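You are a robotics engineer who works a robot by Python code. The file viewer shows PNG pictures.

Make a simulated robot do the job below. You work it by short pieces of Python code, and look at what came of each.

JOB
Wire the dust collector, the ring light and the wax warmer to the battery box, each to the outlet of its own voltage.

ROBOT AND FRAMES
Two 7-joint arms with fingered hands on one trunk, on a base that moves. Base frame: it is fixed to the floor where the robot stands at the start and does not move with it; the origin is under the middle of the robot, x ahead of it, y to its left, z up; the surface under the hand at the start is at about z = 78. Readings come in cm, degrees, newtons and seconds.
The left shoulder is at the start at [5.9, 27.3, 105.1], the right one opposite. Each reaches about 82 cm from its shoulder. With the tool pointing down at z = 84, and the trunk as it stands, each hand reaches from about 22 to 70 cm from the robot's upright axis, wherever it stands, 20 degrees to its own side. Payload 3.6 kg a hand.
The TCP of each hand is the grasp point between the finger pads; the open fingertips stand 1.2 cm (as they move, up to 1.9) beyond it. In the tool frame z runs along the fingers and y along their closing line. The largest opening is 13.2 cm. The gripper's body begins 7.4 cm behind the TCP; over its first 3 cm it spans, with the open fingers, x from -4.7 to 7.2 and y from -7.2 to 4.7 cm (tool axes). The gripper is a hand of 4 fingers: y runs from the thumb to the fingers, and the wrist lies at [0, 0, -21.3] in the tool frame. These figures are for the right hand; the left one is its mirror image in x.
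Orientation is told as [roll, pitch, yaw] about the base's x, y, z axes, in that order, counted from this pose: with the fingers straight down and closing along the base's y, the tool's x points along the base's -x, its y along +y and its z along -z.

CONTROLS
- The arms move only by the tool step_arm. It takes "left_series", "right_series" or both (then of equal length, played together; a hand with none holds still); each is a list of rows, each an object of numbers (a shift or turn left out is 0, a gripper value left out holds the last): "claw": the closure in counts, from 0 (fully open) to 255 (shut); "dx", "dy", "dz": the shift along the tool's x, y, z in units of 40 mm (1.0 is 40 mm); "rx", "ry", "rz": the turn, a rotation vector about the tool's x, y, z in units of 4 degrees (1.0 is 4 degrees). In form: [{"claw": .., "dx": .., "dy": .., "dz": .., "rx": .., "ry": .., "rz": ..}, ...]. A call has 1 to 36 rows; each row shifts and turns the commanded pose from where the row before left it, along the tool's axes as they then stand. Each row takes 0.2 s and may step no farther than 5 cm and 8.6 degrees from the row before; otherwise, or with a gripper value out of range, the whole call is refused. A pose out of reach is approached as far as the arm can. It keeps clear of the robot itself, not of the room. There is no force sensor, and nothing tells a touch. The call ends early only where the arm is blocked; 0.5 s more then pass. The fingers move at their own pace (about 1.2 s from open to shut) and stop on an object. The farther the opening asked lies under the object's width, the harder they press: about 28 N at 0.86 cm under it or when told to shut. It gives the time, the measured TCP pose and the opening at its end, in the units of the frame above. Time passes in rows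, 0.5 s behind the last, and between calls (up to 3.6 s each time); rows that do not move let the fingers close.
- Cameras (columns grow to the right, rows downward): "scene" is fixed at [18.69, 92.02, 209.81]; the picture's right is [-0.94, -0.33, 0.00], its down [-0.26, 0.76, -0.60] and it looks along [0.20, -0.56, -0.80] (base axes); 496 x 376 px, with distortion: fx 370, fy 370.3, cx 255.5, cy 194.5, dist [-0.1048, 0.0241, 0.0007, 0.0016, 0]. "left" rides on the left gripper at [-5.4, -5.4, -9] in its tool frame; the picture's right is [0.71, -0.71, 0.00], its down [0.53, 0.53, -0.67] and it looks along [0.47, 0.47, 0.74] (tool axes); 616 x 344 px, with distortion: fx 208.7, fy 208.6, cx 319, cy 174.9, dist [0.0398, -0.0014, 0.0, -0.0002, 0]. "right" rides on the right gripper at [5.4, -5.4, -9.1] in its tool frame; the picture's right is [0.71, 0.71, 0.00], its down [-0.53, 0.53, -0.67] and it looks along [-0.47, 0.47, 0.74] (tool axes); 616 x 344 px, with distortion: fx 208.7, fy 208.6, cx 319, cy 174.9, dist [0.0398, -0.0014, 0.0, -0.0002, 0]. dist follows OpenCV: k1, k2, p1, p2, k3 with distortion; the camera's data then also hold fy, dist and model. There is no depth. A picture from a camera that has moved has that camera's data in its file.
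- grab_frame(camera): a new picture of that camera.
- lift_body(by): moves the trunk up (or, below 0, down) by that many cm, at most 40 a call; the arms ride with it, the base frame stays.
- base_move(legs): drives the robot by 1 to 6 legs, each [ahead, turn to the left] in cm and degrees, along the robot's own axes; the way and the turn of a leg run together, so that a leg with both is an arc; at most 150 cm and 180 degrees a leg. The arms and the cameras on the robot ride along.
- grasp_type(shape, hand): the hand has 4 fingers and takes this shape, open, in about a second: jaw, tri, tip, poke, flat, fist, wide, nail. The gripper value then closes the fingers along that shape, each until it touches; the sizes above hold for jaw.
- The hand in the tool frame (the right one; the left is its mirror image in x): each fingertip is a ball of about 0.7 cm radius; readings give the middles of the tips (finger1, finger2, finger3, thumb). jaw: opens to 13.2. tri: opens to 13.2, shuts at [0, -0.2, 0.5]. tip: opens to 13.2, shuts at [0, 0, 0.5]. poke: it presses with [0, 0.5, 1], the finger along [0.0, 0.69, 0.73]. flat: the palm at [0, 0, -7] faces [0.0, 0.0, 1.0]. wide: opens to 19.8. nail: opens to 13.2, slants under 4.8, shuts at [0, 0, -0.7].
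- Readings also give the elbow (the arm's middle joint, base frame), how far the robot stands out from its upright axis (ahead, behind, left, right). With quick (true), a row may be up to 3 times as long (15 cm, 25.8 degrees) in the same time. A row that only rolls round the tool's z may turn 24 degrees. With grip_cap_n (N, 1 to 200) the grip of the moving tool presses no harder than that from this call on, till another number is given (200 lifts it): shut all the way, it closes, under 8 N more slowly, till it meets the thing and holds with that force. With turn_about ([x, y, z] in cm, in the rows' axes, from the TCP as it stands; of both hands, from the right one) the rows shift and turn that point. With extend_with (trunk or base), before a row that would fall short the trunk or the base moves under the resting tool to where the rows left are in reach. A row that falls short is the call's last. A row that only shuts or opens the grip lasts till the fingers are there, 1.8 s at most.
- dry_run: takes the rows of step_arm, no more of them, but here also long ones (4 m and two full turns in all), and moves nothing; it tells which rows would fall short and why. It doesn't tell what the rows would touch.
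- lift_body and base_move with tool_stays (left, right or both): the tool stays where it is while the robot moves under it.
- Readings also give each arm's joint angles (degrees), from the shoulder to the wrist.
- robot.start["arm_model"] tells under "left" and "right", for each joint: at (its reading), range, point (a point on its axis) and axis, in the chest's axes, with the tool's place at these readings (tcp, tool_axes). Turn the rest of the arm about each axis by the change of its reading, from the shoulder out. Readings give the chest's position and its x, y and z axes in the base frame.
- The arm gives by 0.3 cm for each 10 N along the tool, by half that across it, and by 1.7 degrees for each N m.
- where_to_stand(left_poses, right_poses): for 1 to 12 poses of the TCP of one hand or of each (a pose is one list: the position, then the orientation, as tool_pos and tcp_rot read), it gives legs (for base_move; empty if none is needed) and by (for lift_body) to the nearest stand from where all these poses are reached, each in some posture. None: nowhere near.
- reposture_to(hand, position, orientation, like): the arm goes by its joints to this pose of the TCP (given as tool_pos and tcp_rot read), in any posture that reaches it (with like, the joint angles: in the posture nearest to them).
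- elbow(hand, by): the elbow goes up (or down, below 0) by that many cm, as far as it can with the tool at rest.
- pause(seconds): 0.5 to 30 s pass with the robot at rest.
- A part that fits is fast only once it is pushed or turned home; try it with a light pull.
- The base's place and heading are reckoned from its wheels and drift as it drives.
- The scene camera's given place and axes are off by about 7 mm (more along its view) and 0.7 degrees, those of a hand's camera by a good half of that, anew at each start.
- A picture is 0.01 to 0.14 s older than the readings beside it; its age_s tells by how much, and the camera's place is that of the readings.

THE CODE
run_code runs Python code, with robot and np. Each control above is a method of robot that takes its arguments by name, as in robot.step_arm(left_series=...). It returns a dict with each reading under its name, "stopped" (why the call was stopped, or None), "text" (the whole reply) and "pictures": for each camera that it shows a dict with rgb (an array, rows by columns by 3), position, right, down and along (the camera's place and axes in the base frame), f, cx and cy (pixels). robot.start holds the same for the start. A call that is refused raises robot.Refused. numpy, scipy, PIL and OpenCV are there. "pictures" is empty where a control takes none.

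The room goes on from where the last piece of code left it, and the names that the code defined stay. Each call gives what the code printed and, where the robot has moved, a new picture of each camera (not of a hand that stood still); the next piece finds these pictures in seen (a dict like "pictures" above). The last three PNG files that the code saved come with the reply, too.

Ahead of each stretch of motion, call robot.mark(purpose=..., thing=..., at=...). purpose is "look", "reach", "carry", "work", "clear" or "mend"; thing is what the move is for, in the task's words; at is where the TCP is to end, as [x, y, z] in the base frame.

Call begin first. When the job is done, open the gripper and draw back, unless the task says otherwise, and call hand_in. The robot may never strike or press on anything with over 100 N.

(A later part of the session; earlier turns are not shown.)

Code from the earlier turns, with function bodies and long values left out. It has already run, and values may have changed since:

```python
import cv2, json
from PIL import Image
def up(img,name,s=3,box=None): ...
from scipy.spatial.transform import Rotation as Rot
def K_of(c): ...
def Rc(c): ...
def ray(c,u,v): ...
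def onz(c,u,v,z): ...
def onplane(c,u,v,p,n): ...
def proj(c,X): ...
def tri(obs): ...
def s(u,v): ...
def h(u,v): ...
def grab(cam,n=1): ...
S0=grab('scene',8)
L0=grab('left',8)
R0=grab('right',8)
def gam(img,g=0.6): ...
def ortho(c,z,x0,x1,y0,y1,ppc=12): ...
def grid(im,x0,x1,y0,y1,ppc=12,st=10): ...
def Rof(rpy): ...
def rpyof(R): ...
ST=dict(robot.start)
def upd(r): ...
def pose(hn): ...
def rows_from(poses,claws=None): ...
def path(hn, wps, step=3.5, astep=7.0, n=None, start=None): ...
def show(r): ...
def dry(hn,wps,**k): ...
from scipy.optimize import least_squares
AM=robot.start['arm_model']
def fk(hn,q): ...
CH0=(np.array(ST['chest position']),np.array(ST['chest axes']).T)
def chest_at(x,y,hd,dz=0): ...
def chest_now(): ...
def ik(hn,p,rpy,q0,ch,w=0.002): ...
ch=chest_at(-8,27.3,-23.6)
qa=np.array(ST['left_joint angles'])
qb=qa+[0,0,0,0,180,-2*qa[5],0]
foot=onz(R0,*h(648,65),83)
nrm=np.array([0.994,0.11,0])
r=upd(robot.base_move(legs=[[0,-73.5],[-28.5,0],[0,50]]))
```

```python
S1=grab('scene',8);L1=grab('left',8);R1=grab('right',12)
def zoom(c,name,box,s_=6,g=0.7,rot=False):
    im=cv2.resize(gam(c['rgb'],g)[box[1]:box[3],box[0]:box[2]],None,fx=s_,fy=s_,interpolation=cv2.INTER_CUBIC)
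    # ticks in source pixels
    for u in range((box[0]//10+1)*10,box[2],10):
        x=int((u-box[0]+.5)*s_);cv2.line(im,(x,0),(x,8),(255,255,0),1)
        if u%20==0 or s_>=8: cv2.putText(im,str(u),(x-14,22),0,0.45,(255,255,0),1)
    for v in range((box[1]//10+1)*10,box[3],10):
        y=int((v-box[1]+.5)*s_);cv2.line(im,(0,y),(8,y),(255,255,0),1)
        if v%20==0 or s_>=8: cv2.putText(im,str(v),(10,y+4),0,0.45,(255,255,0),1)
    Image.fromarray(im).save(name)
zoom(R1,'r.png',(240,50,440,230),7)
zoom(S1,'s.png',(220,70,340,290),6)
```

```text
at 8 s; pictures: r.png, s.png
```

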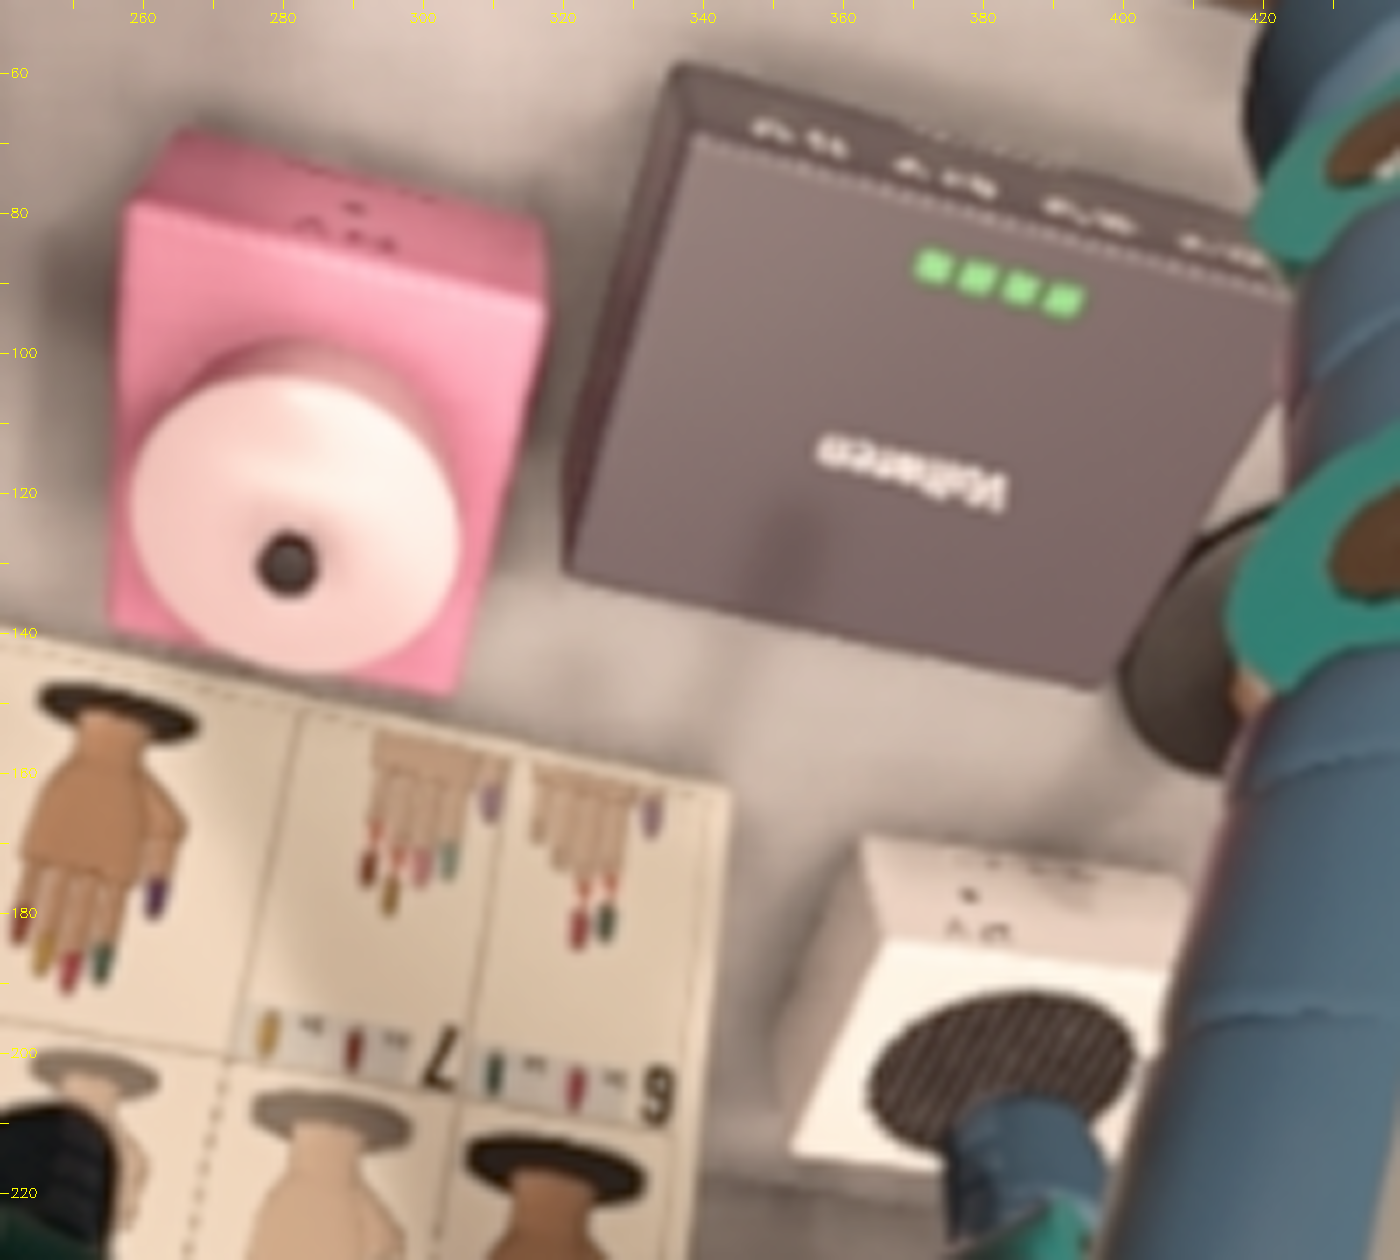

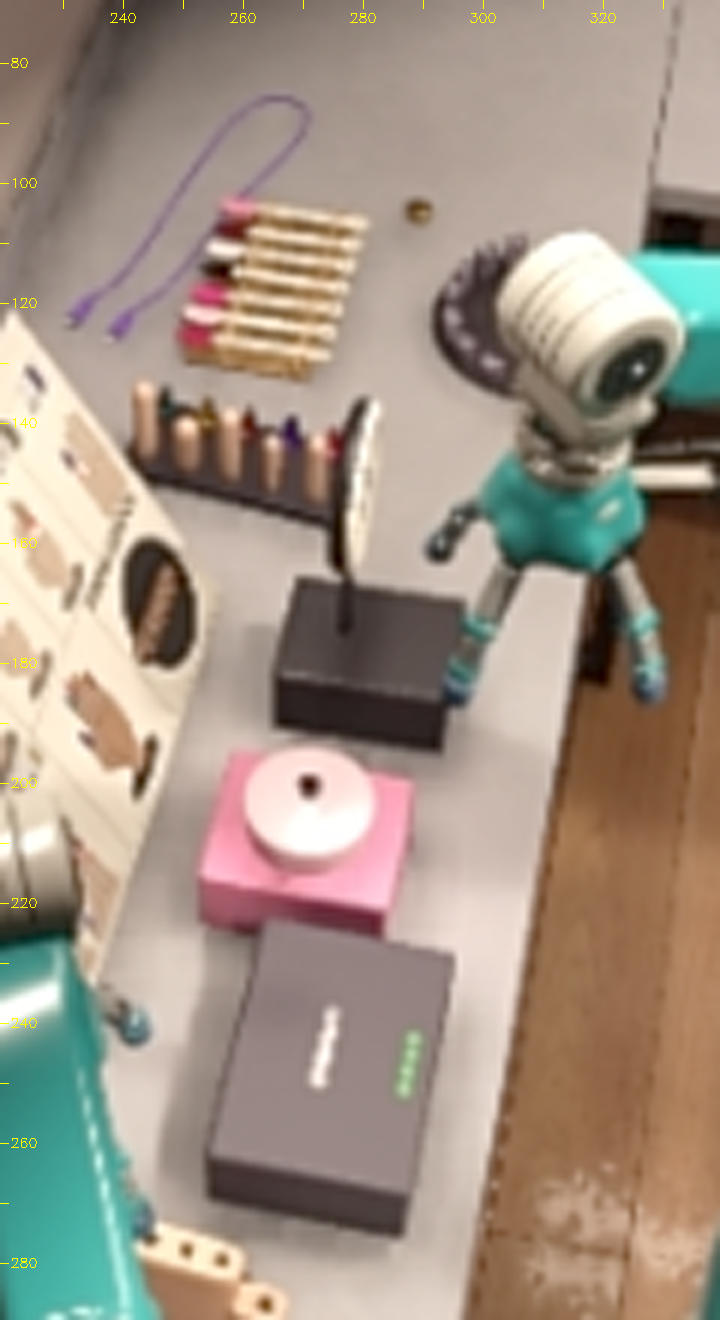

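```python
def z7(u,v): return (240+u/7-.5,50+v/7-.5)
def face(c,a,b,zt=78):
    A=onz(c,*a,zt);B=onz(c,*b,zt);t=(B-A)/np.linalg.norm(B-A);n=np.array([t[1],-t[0],0]);return A,B,t,n
def rect(c,A,t,w,hh,ppc=50,m=1.5):
    a=np.arange(w+m,-m,-1/ppc);z=np.arange(hh+m,-m,-1/ppc)
    Z,Aa=np.meshgrid(z,a,indexing='ij')
    Pw=A+Aa.reshape(-1,1)*t+Z.reshape(-1,1)*[0,0,1]
    uv=proj(c,Pw).astype(np.float32).reshape(*Z.shape,2)
    return cv2.remap(c['rgb'],uv[...,0],uv[...,1],cv2.INTER_CUBIC)
ims=[]
for nm,a,b,pts in [('wax',(183,128),(543,220),[(130,205),(545,303),(355,208)]),('bat',(680,62),(1250,218),[(695,135),(1290,295)]),('dust',(862,835),(1180,876),[(883,938),(1170,970),(968,893)])]:
    A,B,t,n=face(R1,z7(*a),z7(*b));print(nm,A,B,np.degrees(np.arctan2(n[1],n[0])),[onplane(R1,*z7(*p),A,n) for p in pts])
    ims.append(rect(R1,A,t,18,7,40))
Image.fromarray(gam(np.vstack(ims),0.8)).save('f.png')
```

```text
wax [38.   1.9 78. ] [36.66 12.34 78.  ] 7.282717574691632 [array([38.01,  1.8 , 84.7 ]), array([36.65, 12.42, 84.44]), array([37.34,  7.05, 80.9 ])]
bat [31.45 14.46 78.  ] [29.39 31.94 78.  ] 6.725359255207248 [array([31.46, 14.39, 84.88]), array([29.58, 30.34, 85.1 ])]
dust [54.52 32.84 78.  ] [51.88 46.28 78.  ] 11.111396761937513 [array([54.56, 32.67, 84.06]), array([52.35, 43.92, 83.88]), array([53.77, 36.65, 80.81])]
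at 8 s; pictures: f.png
```

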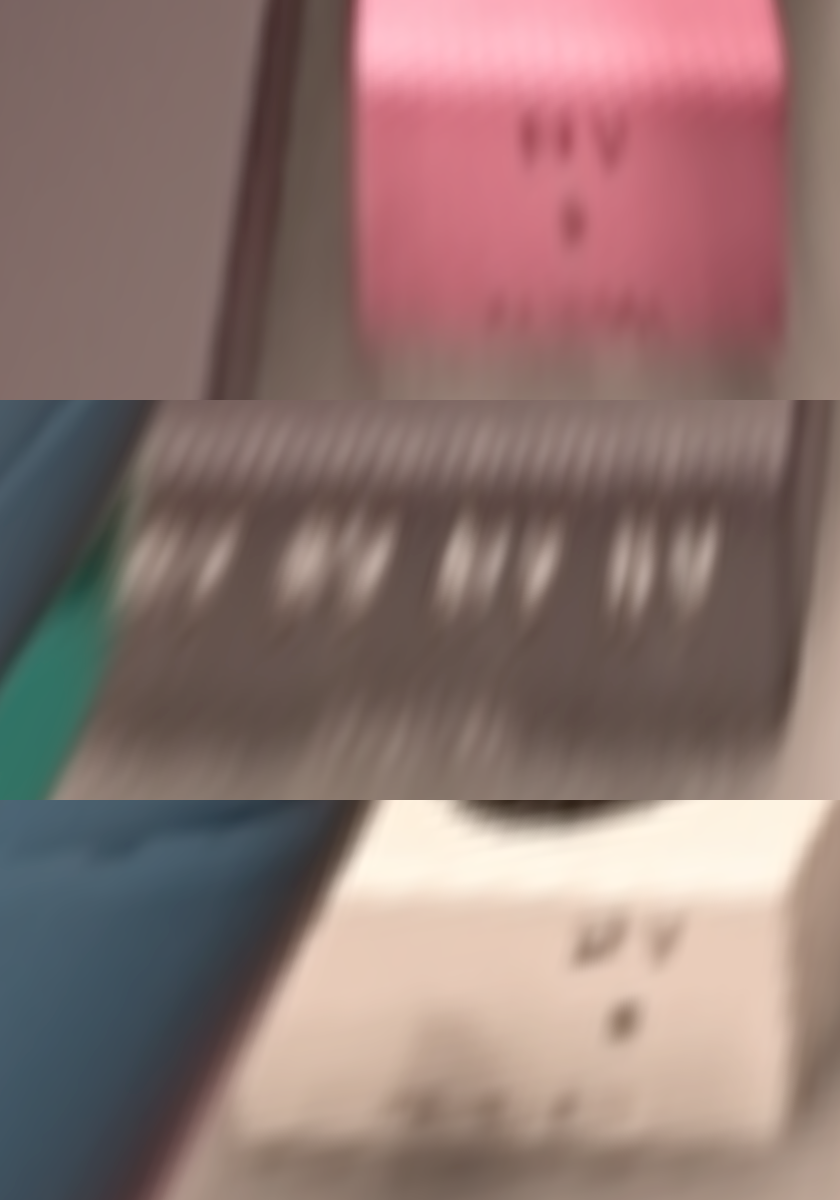

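```python
Image.fromarray(grid(ortho(L1,78.6,35,72,42,78,30),35,72,42,78,30,5)).save('o.png')
ch=chest_now();qa=np.array(ST['left_joint angles'])
for tgt in ([50,56,106],[54,57,100]):
    qb,e,el=ik('left',tgt,[0,0,-155],[110,85,-90,85,115,-100,-35],ch);print(qb,e,el)
    for t in np.linspace(0,1,7):
        p,R,_=fk('left',qa+(qb-qa)*t);print('   ',ch[1]@p+ch[0],(ch[1]@R)[:,2])
```

```text
[ 116.39   96.57  -87.03   88.71  111.37 -109.32  -22.27] 0.0 [ 28.45  72.21 116.76]
    [ 46.02  47.8  112.21] [-0.  0. -1.]
    [ 44.83  33.67 117.97] [-0.1  -0.72 -0.68]
    [ 48.79  29.18 131.67] [ 0.05 -1.    0.01]
    [ 60.11  36.01 138.59] [ 0.55 -0.74  0.38]
    [ 69.19  46.47 130.17] [ 0.95 -0.32  0.04]
    [ 65.37  52.92 114.2 ] [ 0.74 -0.08 -0.66]
    [ 50.    56.   106.01] [-0. -0. -1.]
[109.54  94.75 -91.36  84.78 109.09 -99.63 -28.28] 0.0 [ 29.72  71.67 115.54]
    [ 46.02  47.8  112.21] [-0.  0. -1.]
    [ 45.37  34.22 116.52] [-0.11 -0.7  -0.71]
    [ 50.3   29.25 128.33] [ 0.04 -1.   -0.06]
    [ 62.45  35.39 134.11] [ 0.55 -0.78  0.31]
    [ 72.13  46.43 125.45] [ 0.94 -0.34 -0.  ]
    [ 68.93  54.21 109.16] [ 0.74 -0.05 -0.67]
    [ 54.    57.   100.01] [-0. -0. -1.]
at 8 s; pictures: o.png
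```

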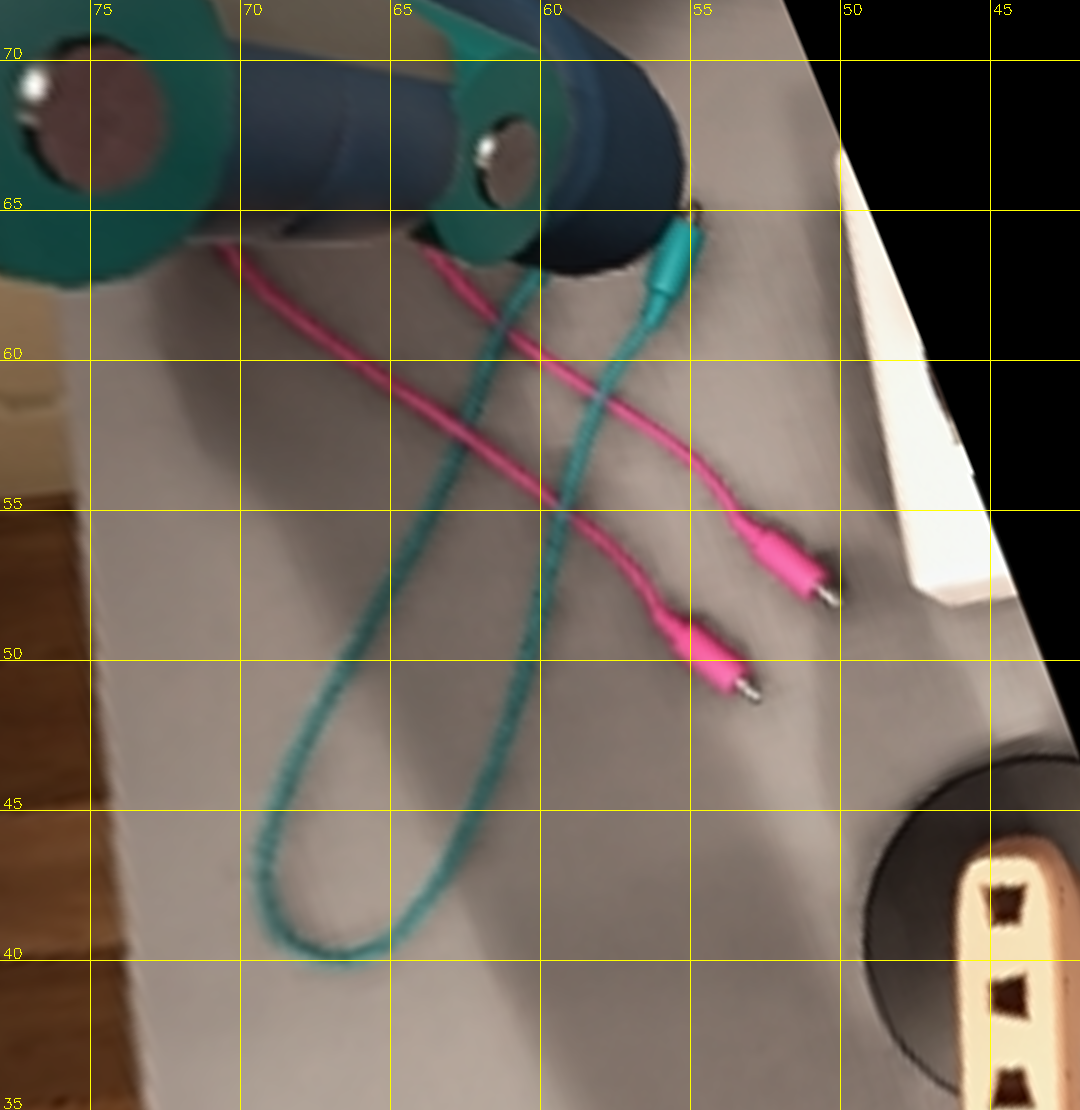

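```python
print('switch',onplane(S1,158,147,[81,9,0],nrm))
robot.mark(purpose='reach',thing='teal cable plug',at=[62.3,56,79.6])
try:
    r=upd(robot.reposture_to(hand='left',position=[50,56,105],orientation=[0,0,-153],like=[116,96,-87,89,111,-108,-22]));show(r)
except robot.Refused as e: print('refused',e)
```

```text
switch [ 79.86  19.26 117.67]
stopped None t 14.6
left [50.12, 56.0, 105.02] [-0.1, 0.2, -153.0] w 13.2 q [110.7, 96.8, -81.2, 89.8, 110.4, -109.4, -19.6] el [28.73, 72.62, 115.98]
right [30.03, 10.31, 114.36] [0.0, 0.1, -24.3] w 13.19 q [126.8, 27.5, -62.1, 63.0, 115.3, -115.3, -17.0] el [11.06, -6.97, 122.38]
at 15 s; pictures: scene, left
```

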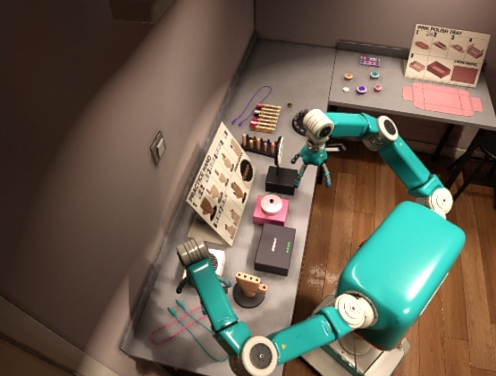

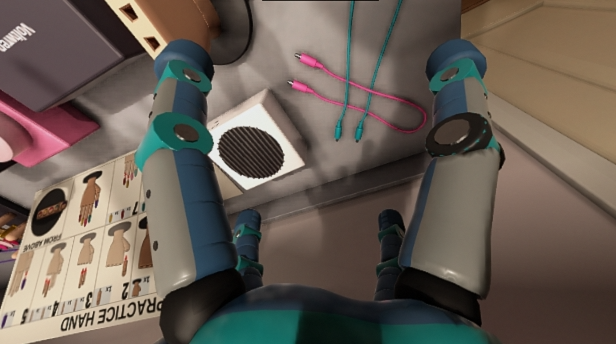

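```python
L2=grab('left',8);L2['tp']=pose('left')
zoom(L2,'l.png',(280,40,400,155),10)
Image.fromarray(grid(ortho(L2,78.6,45,72,45,68,45),45,72,45,68,45,1)).save('o.png')
```

```text
at 15 s; pictures: l.png, o.png
```

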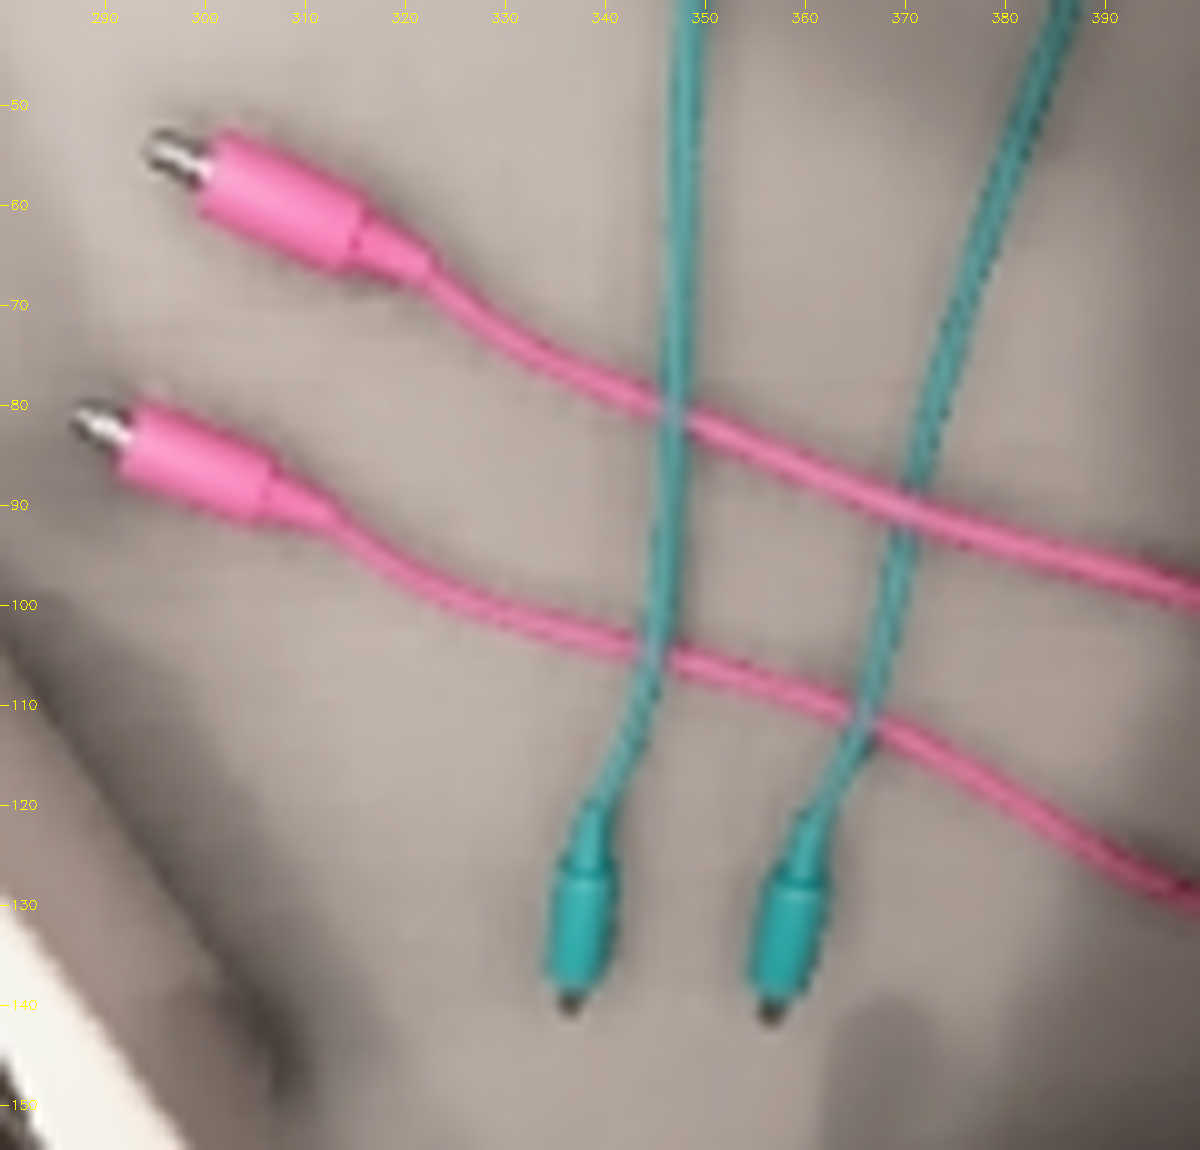

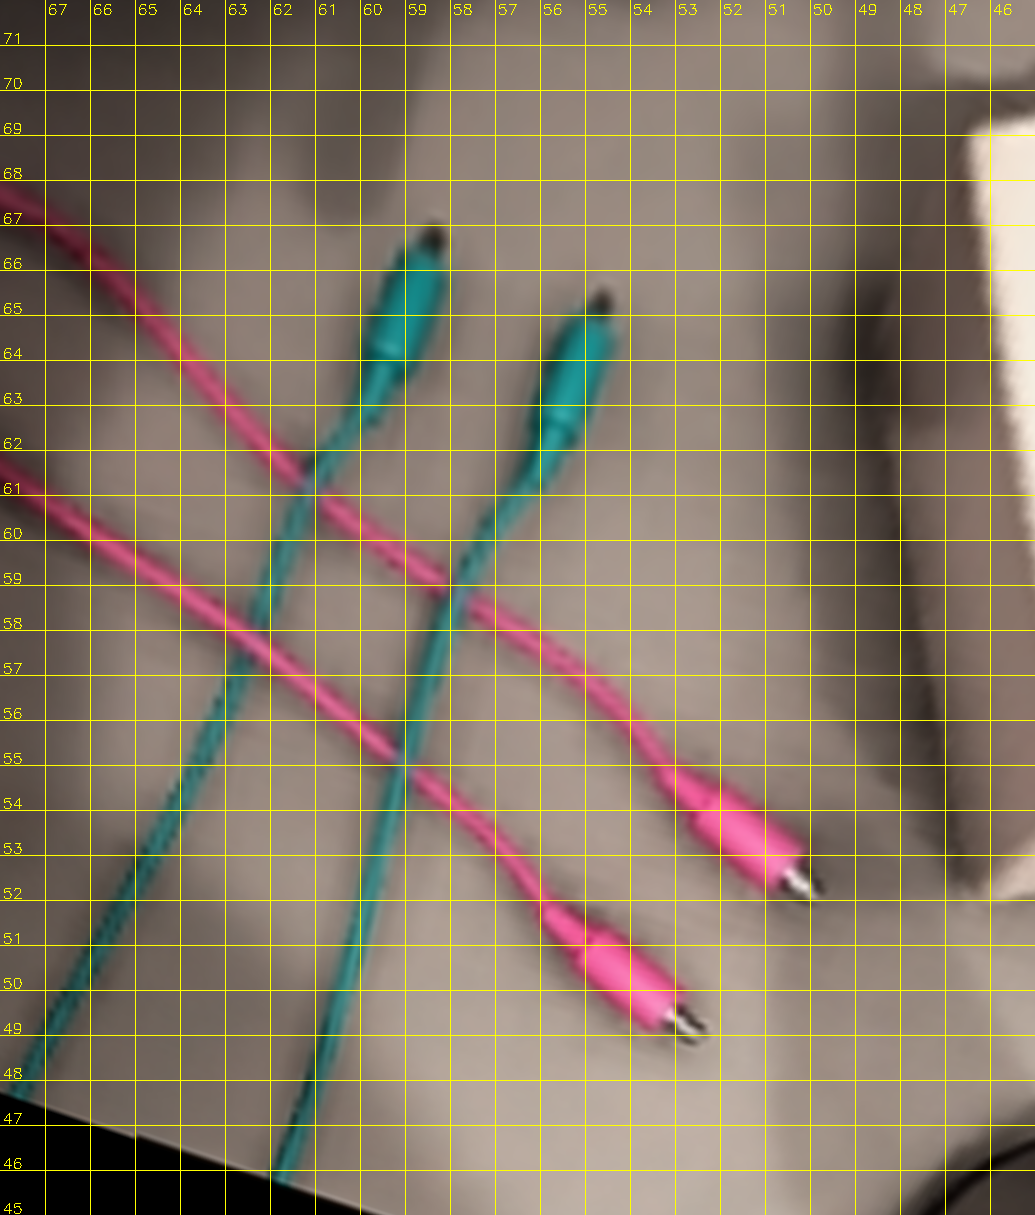

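```python
def go(hn,wps,claw=None,cl0=None,extra=0,cap=None,ext=None,**k):
    ps=path(hn,wps,**k);n=len(ps)
    cl=None
    if claw is not None:
        c0=CL[hn] if cl0 is None else cl0
        cl=[c0+(claw-c0)*min(1,i/max(1,n-2)) for i in range(n)];CL[hn]=claw
    rows=rows_from(ps,cl)+[{} for _ in range(extra)]
    kw={}
    if cap: kw['grip_cap_n']=cap
    if ext: kw['extend_with']=ext
    d=robot.dry_run(**{hn+'_series':rows[:36]})
    fs=d.get(hn+' hand would fall short')
    if fs and not str(fs).lower().startswith('no') and not ext:
        print('DRY:',d['text']);return None
    for i in range(0,len(rows),36):
        r=upd(robot.step_arm(**{hn+'_series':rows[i:i+36]},**kw))
        if r['stopped']: break
    show(r);return r
CL={'left':0,'right':0}
print(robot.dry_run(left_series=rows_from(path('left',[([62.3,55.7,83.5],[0,0,-154])])))['text'])
r=go('left',[([58.5,55.8,94],[0,0,-154]),([62.3,55.7,83.5],[0,0,-154])],claw=170)
print(r['left_fingertips'])
```

```text
every row is in reach
left fingertips at the last pose, as now bent (base frame): [[55.6, 52.4, 83.0], [65.3, 49.1, 83.0], [68.7, 58.8, 82.9], [58.9, 62.2, 82.9]]
stopped None t 16.9
left [62.15, 55.67, 83.49] [0.2, -0.2, -153.8] w 4.19 q [86.6, 79.7, -89.0, 67.6, 106.4, -80.4, -35.4] el [35.54, 66.72, 108.68]
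right [30.04, 10.28, 114.41] [0.0, 0.1, -24.3] w 13.19 q [126.9, 27.5, -62.1, 62.7, 115.3, -115.4, -17.0] el [11.06, -6.97, 122.38]
[[-2.19, 0.1, 0.34], [-0.06, 2.18, 0.31], [2.22, 0.05, 0.3], [-0.03, -2.62, 0.41]]
at 17 s; pictures: scene, left
```

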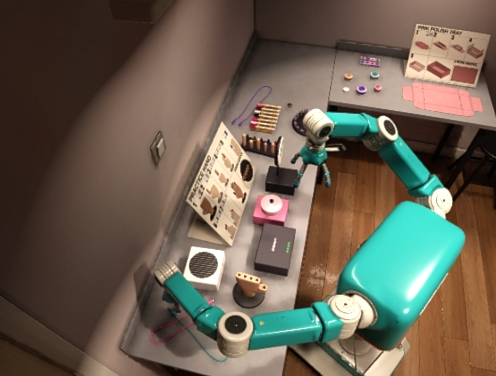

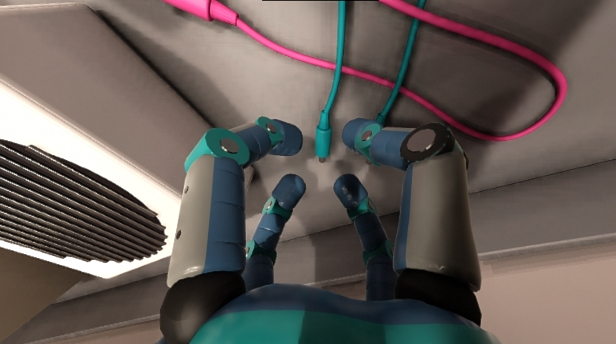

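```python
r=robot.grab_frame(camera='left');print(r['text'])
L3=grab('left',8);L3['tp']=pose('left')
zoom(L3,'l.png',(170,60,480,310),5)
def toolcam(c,tp):
    p,R=tp;d=dict(c);d['position']=R.T@(c['position']-p)
    for k in('right','down','along'): d[k]=R.T@np.array(c[k])
    return d
T3=toolcam(L3,L3['tp']);print({k:T3[k] for k in('position','right','down','along')})
print(proj(T3,ST['left_fingertips']))
```

```text
taken
{'position': array([-5.5 , -5.35, -9.04]), 'right': array([ 0.71, -0.71, -0.  ]), 'down': array([ 0.52,  0.53, -0.67]), 'along': array([0.47, 0.47, 0.74])}
[[290.48 143.52]
 [295.4  183.91]
 [345.05 185.16]
 [356.13 136.26]]
at 17 s; pictures: l.png
```

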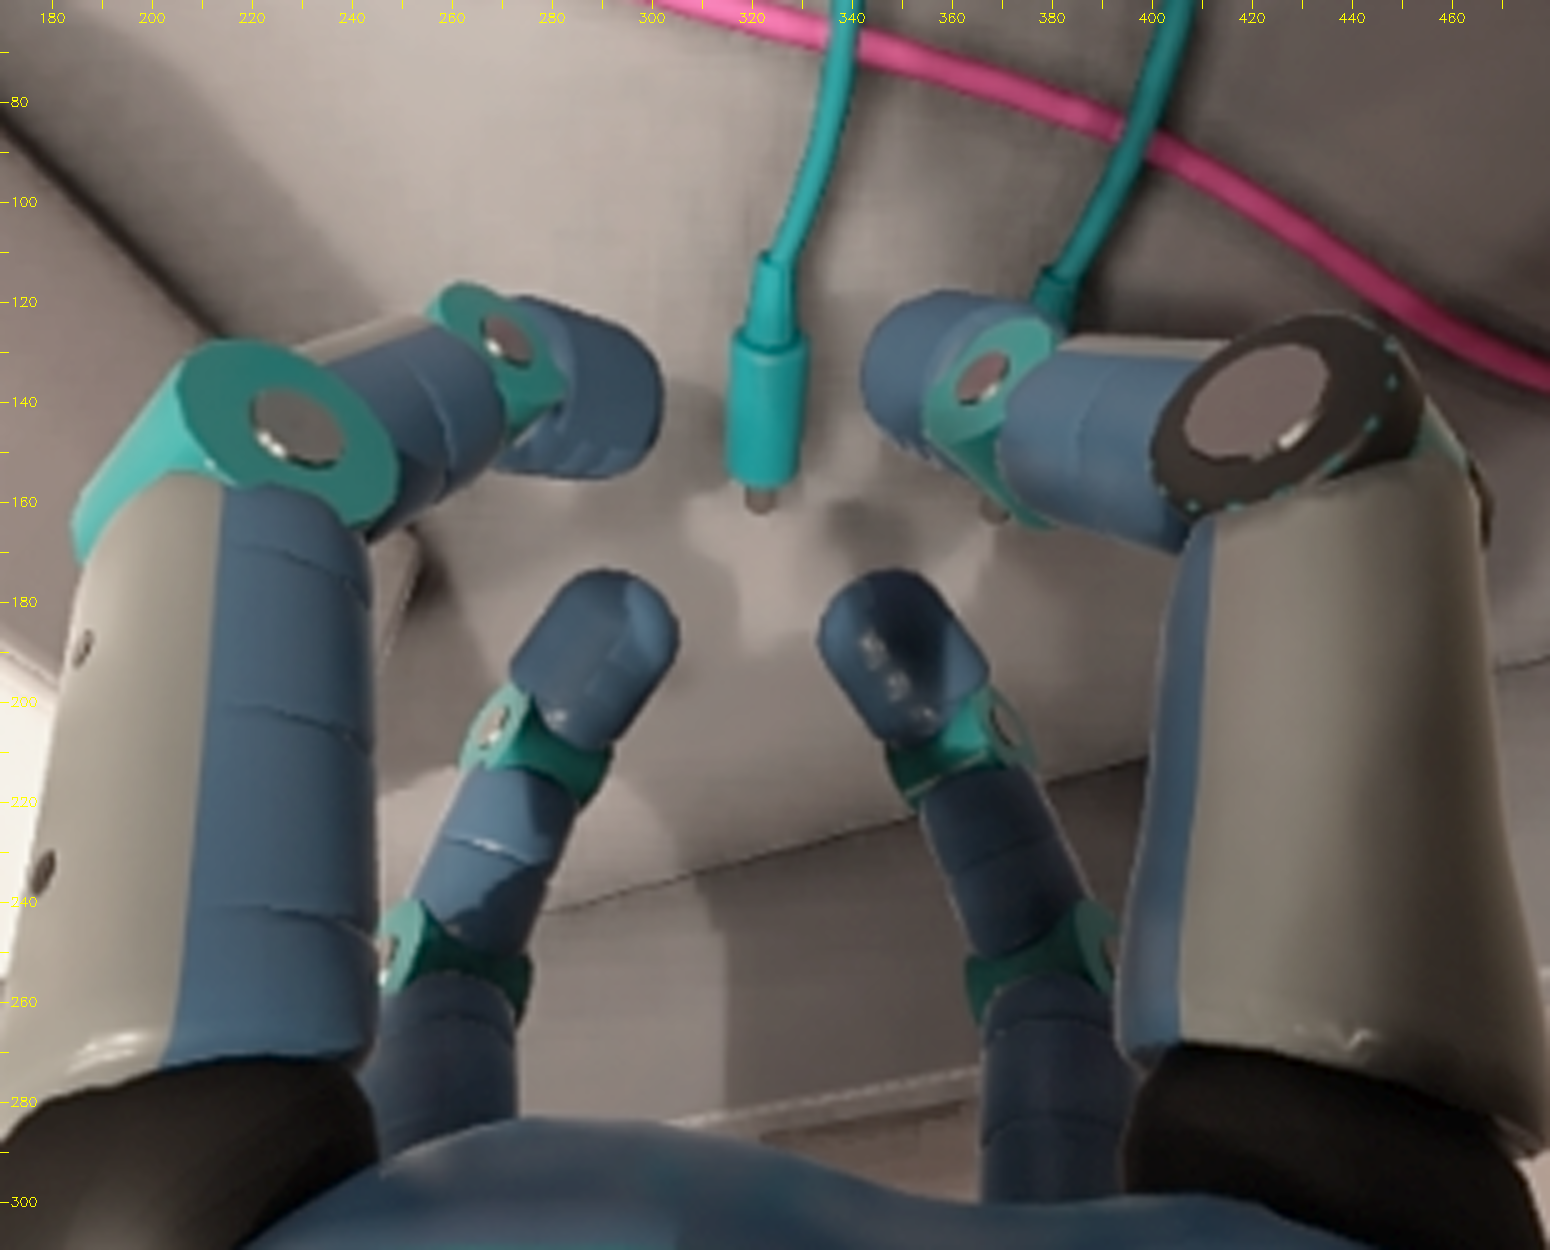

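```python
def z5(u,v): return (170+u/5-.5,60+v/5-.5)
for nm,uv,n in [('f2 tip',(620,630),[1,0,0]),('f2 dip',(545,745),[1,0,0]),('f2 pip',(455,962),[1,0,0]),('f2 prox',(432,1130),[1,0,0]),('f3 tip',(880,628),[0,1,0]),('f3 dip',(955,745),[0,1,0]),('f3 pip',(1045,962),[0,1,0])]:
    print(nm,onplane(T3,*z5(*uv),[0,0,0],n))
for nm,uv,p,n in [('f1 pip pin',(297,427),[0,-0.75,0],[0,1,0]),('f1 dip pin',(507,340),[0,-0.65,0],[0,1,0]),('th pip pin',(1257,402),[-0.75,0,0],[1,0,0]),('th dip pin',(982,378),[-0.65,0,0],[1,0,0])]:
    print(nm,onplane(T3,*z5(*uv),p,n))
print({k:v for k,v in r.items() if k not in('pictures',)})
for nm,uv,z in [('tip',(760,503),78.6),('body rear',(769,350),78.6),('body rear top',(770,346),79.2),('front top',(763,487),79.2),('relief end',(777,258),78.6)]:
    print(nm,onz(L3,*z5(*uv),z))
print(tri([(L3,*z5(760,503)),(L2,336.5,139.7)]),tri([(L3,*z5(770,346)),(L2,338.3,127)]),tri([(L3,*z5(845,35)),(L2,345.2,105)]))
```

```text
f2 tip [0.   2.45 0.4 ]
f2 dip [ 0.    3.73 -0.72]
f2 pip [ 0.    4.77 -3.18]
f2 prox [-0.    4.48 -5.  ]
f3 tip [2.2  0.   0.25]
f3 dip [ 3.44  0.   -0.89]
f3 pip [ 4.43  0.   -3.32]
f1 pip pin [-4.87 -0.75 -3.53]
f1 dip pin [-3.75 -0.65 -0.89]
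th pip pin [-0.75 -5.06 -3.47]
th dip pin [-0.65 -3.39 -1.1 ]
{'stopped': None, 'text': 'taken', 'taken': ''}
tip [65.19 54.72 78.6 ]
body rear [62.48 55.77 78.6 ]
body rear top [62.1 55.9 79.2]
front top [64.45 55.02 79.2 ]
relief end [61.14 56.32 78.6 ]
(array([65.49, 54.61, 78.16]), [0.03, 0.03]) (array([63.11, 55.6 , 77.51]), [0.08, 0.08]) (array([58.51, 57.92, 79.3 ]), [0.05, 0.05])
at 17 s; pictures: none, as the robot has not moved
```

```python
from scipy.ndimage import map_coordinates, gaussian_filter
def rays(c,uv):
    p=cv2.undistortPointsIter(np.array(uv,float).reshape(-1,1,2),K_of(c),np.array(c['dist'],float),None,None,(3,50,1e-9))[:,0]
    d=np.c_[p,np.ones(len(p))]@Rc(c); return d/np.linalg.norm(d,axis=1,keepdims=True)
def corr(c,dl):
    d=dict(c);R=Rc(c);d['position']=np.array(c['position'])+R.T@dl[:3]
    R2=Rot.from_rotvec(np.radians(dl[3:6])).as_matrix().T@R
    d['right'],d['down'],d['along']=R2;return d
def edge_radial(img,cen,r0,r1,angs):
    f=img.astype(float);out=[]
    rr=np.arange(r0,r1,0.1)
    for a in np.radians(angs):
        u=cen[0]+rr*np.cos(a);v=cen[1]+rr*np.sin(a)
        pr=np.stack([map_coordinates(f[...,k],[v,u],order=3) for k in range(3)],1)
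        g=np.gradient(pr[:,0]+0.5*pr[:,1]);i=np.argmax(g);out.append((u[i],v[i]))
    return np.array(out)
tips3=np.array(ST['left_fingertips'])
E3=[edge_radial(L3['rgb'],(288.5,140),9,19,np.arange(-70,85,12)),edge_radial(L3['rgb'],(293.5,185.5),8,16,np.arange(-125,35,12)),edge_radial(L3['rgb'],(345.5,185),8,16,np.arange(145,305,12)),edge_radial(L3['rgb'],(355.5,132),9,19,np.arange(135,290,12))]
for e in E3:
    s_=least_squares(lambda x:np.linalg.norm(e-x[:2],axis=1)-x[2],np.r_[e.mean(0),10]);print(s_.x,np.std(s_.fun))
im=cv2.resize(L3['rgb'][100:220,260:390],None,fx=8,fy=8,interpolation=cv2.INTER_CUBIC)
for e in E3:
    for u,v in e: cv2.circle(im,(int((u-260+.5)*8),int((v-100+.5)*8)),2,(255,255,0),-1)
for u,v in proj(T3,tips3): cv2.circle(im,(int((u-260+.5)*8),int((v-100+.5)*8)),4,(255,0,0),-1)
Image.fromarray(im).save('l.png')
def ballres(T,E,tips,dl,rad):
    c=corr(T,dl);out=[]
    for e,t in zip(E,tips):
        d=rays(c,e);w=t-c['position'];out.append(np.linalg.norm(np.cross(d,w),axis=1)-rad)
    return np.concatenate(out)
s_=least_squares(lambda x:np.r_[ballres(T3,E3,tips3,x[:6],x[6])/0.1,x[:3]/0.4,x[3:6]/0.4],np.r_[np.zeros(6),0.7]);print(s_.x,s_.fun[:-6]*0.1)
zoom(L2,'l2.png',(130,20,500,260),4)
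```

```text
[285.7  139.63  16.97] 0.2001757103703457
[290.86 187.83  14.5 ] 0.1837377222612123
[347.67 187.71  14.43] 0.24370103850888386
[358.5  134.88  17.05] 0.17178562036097622
[ 0.05 -0.02  0.96  0.18  0.08 -0.03  0.76] [ 0.12  0.11  0.09  0.09  0.06  0.04  0.01 -0.   -0.01 -0.02 -0.03 -0.04 -0.07  0.01 -0.02 -0.05 -0.06 -0.08 -0.08 -0.09 -0.07 -0.07 -0.05 -0.    0.    0.02
  0.03 -0.02 -0.02  0.01 -0.02 -0.02 -0.03 -0.02 -0.03 -0.02 -0.    0.02  0.03  0.06  0.09  0.05  0.05  0.04  0.03  0.03  0.02  0.02  0.01 -0.   -0.01 -0.04
 -0.04 -0.02]
at 17 s; pictures: l.png, l2.png
```

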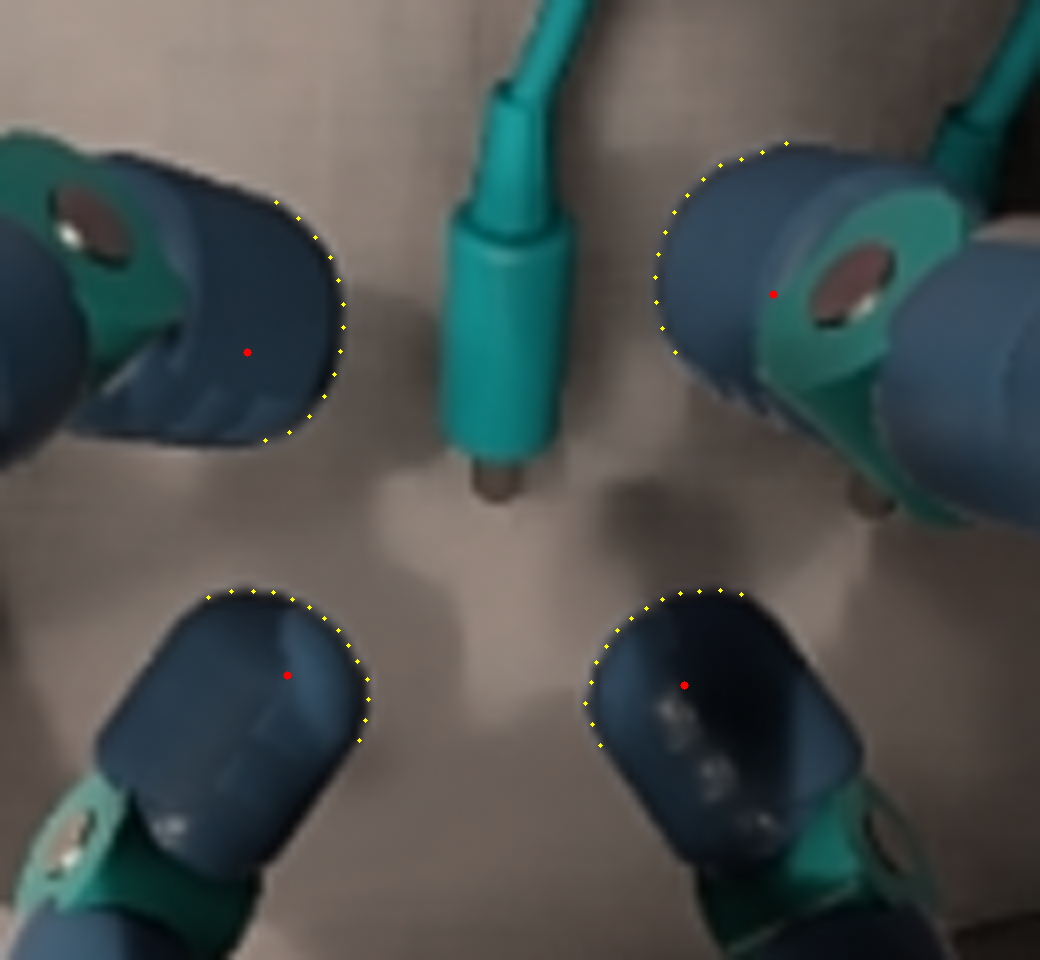

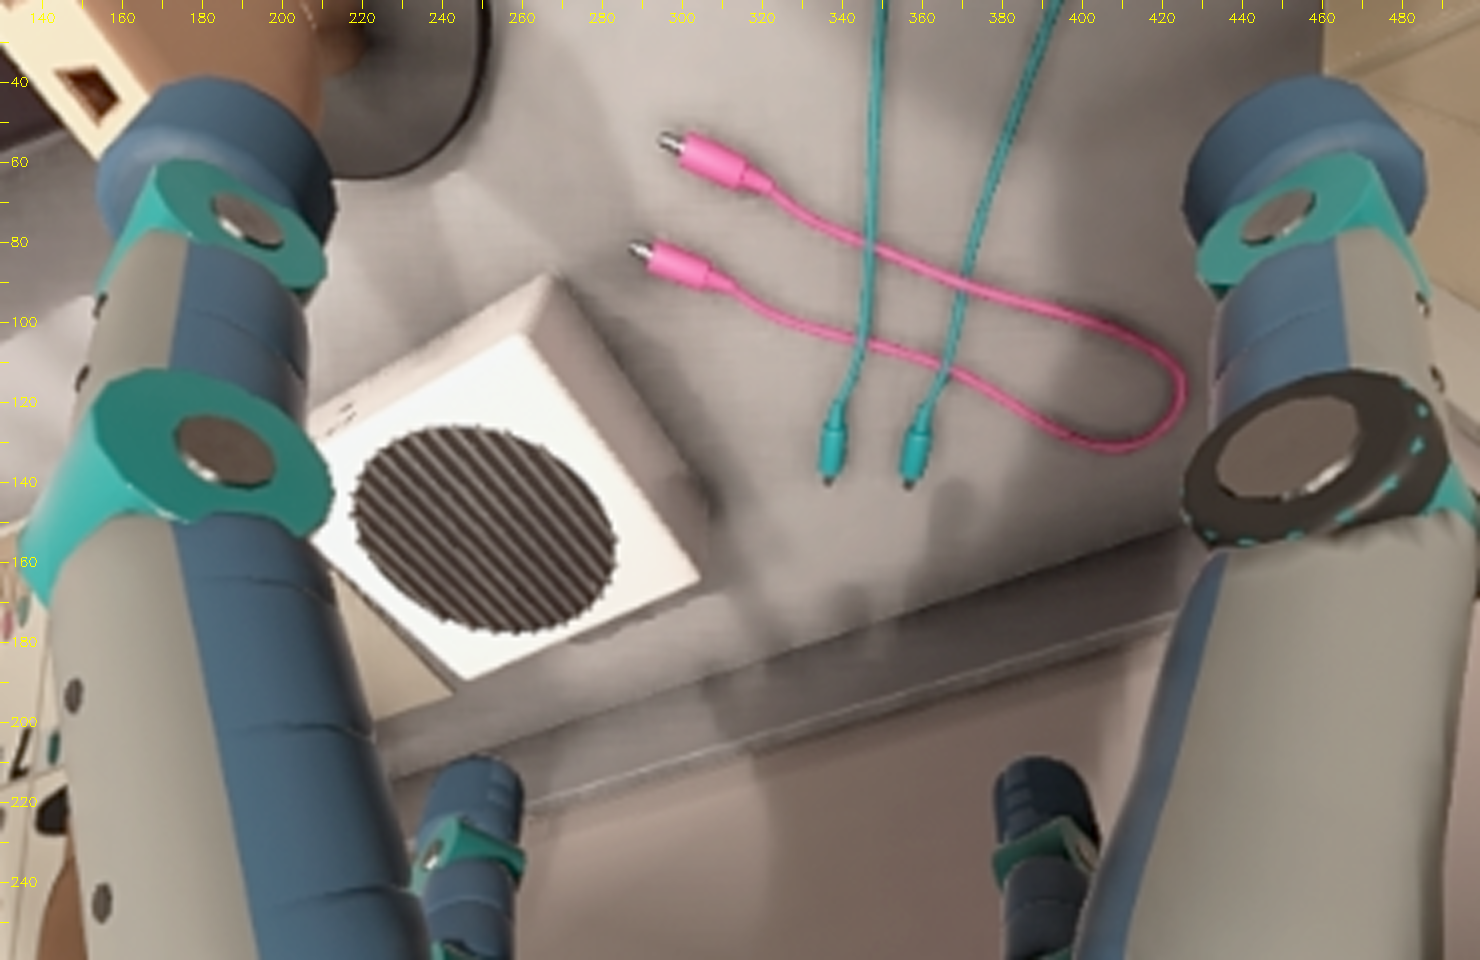

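```python
T2=toolcam(L2,L2['tp'])
tips2=np.array([[-7.27,0,0.51],[0,7.27,0.51],[7.27,0,0.51],[0,-7.27,0.51]])
print(proj(T2,tips2))
E2=[edge_radial(L2['rgb'],(184,66),20,36,np.arange(-150,-5,10)),edge_radial(L2['rgb'],(249,220),7,16,np.arange(-150,-5,12)),edge_radial(L2['rgb'],(390,220),7,16,np.arange(-180,-30,12)),edge_radial(L2['rgb'],(455,67),20,36,np.arange(-185,-35,10))]
im=cv2.resize(L2['rgb'][20:260,130:500],None,fx=4,fy=4,interpolation=cv2.INTER_CUBIC)
for e in E2:
    for u,v in e: cv2.circle(im,(int((u-130+.5)*4),int((v-20+.5)*4)),2,(255,255,0),-1)
for u,v in proj(T2,tips2): cv2.circle(im,(int((u-130+.5)*4),int((v-20+.5)*4)),4,(255,0,0),-1)
Image.fromarray(im).save('l.png')
for e,t in zip(E2,tips2):
    d=rays(T2,e);s_=least_squares(lambda x:np.arccos(d@rays(T2,[x[:2]])[0])-x[2],np.r_[proj(T2,t)[0],0.1]);print(s_.x[:2],s_.x[2]*np.linalg.norm(t-T2['position']))
s_=least_squares(lambda x:np.r_[ballres(T2,E2,tips2,x[:6],x[6])/0.1,x[:3]/0.4,x[3:6]/0.4],np.r_[np.zeros(6),0.7]);print(s_.x,s_.fun[:-6]*0.1)
zoom(L1,'l1.png',(170,0,430,190),5)
zoom(L3,'l3.png',(120,0,600,200),3)
```

```text
[[198.01  64.11]
 [252.18 217.14]
 [390.72 217.34]
 [449.38  64.23]]
[189.3   65.33] 0.8836858079581985
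[246.3  223.05] 1.072354557223015
[389.8  220.33] 0.8640471898910902
[449.3   64.33] 0.864392614403355
[ 0.2  -0.17  0.29 -0.1  -0.02 -0.11  0.85] [ 0.04 -0.02 -0.04 -0.03 -0.04 -0.03 -0.02 -0.02 -0.02 -0.01 -0.   -0.01  0.   -0.01  0.    0.22  0.11  0.02 -0.   -0.01 -0.01 -0.02 -0.03 -0.01  0.    0.02
  0.02  0.01 -0.04 -0.03 -0.02 -0.02 -0.02 -0.01 -0.   -0.    0.01 -0.01  0.03  0.04  0.03 -0.03 -0.03 -0.    0.    0.01  0.    0.01  0.    0.05 -0.05 -0.04
  0.   -0.    0.    0.02]
at 17 s; pictures: l.png, l1.png, l3.png
```

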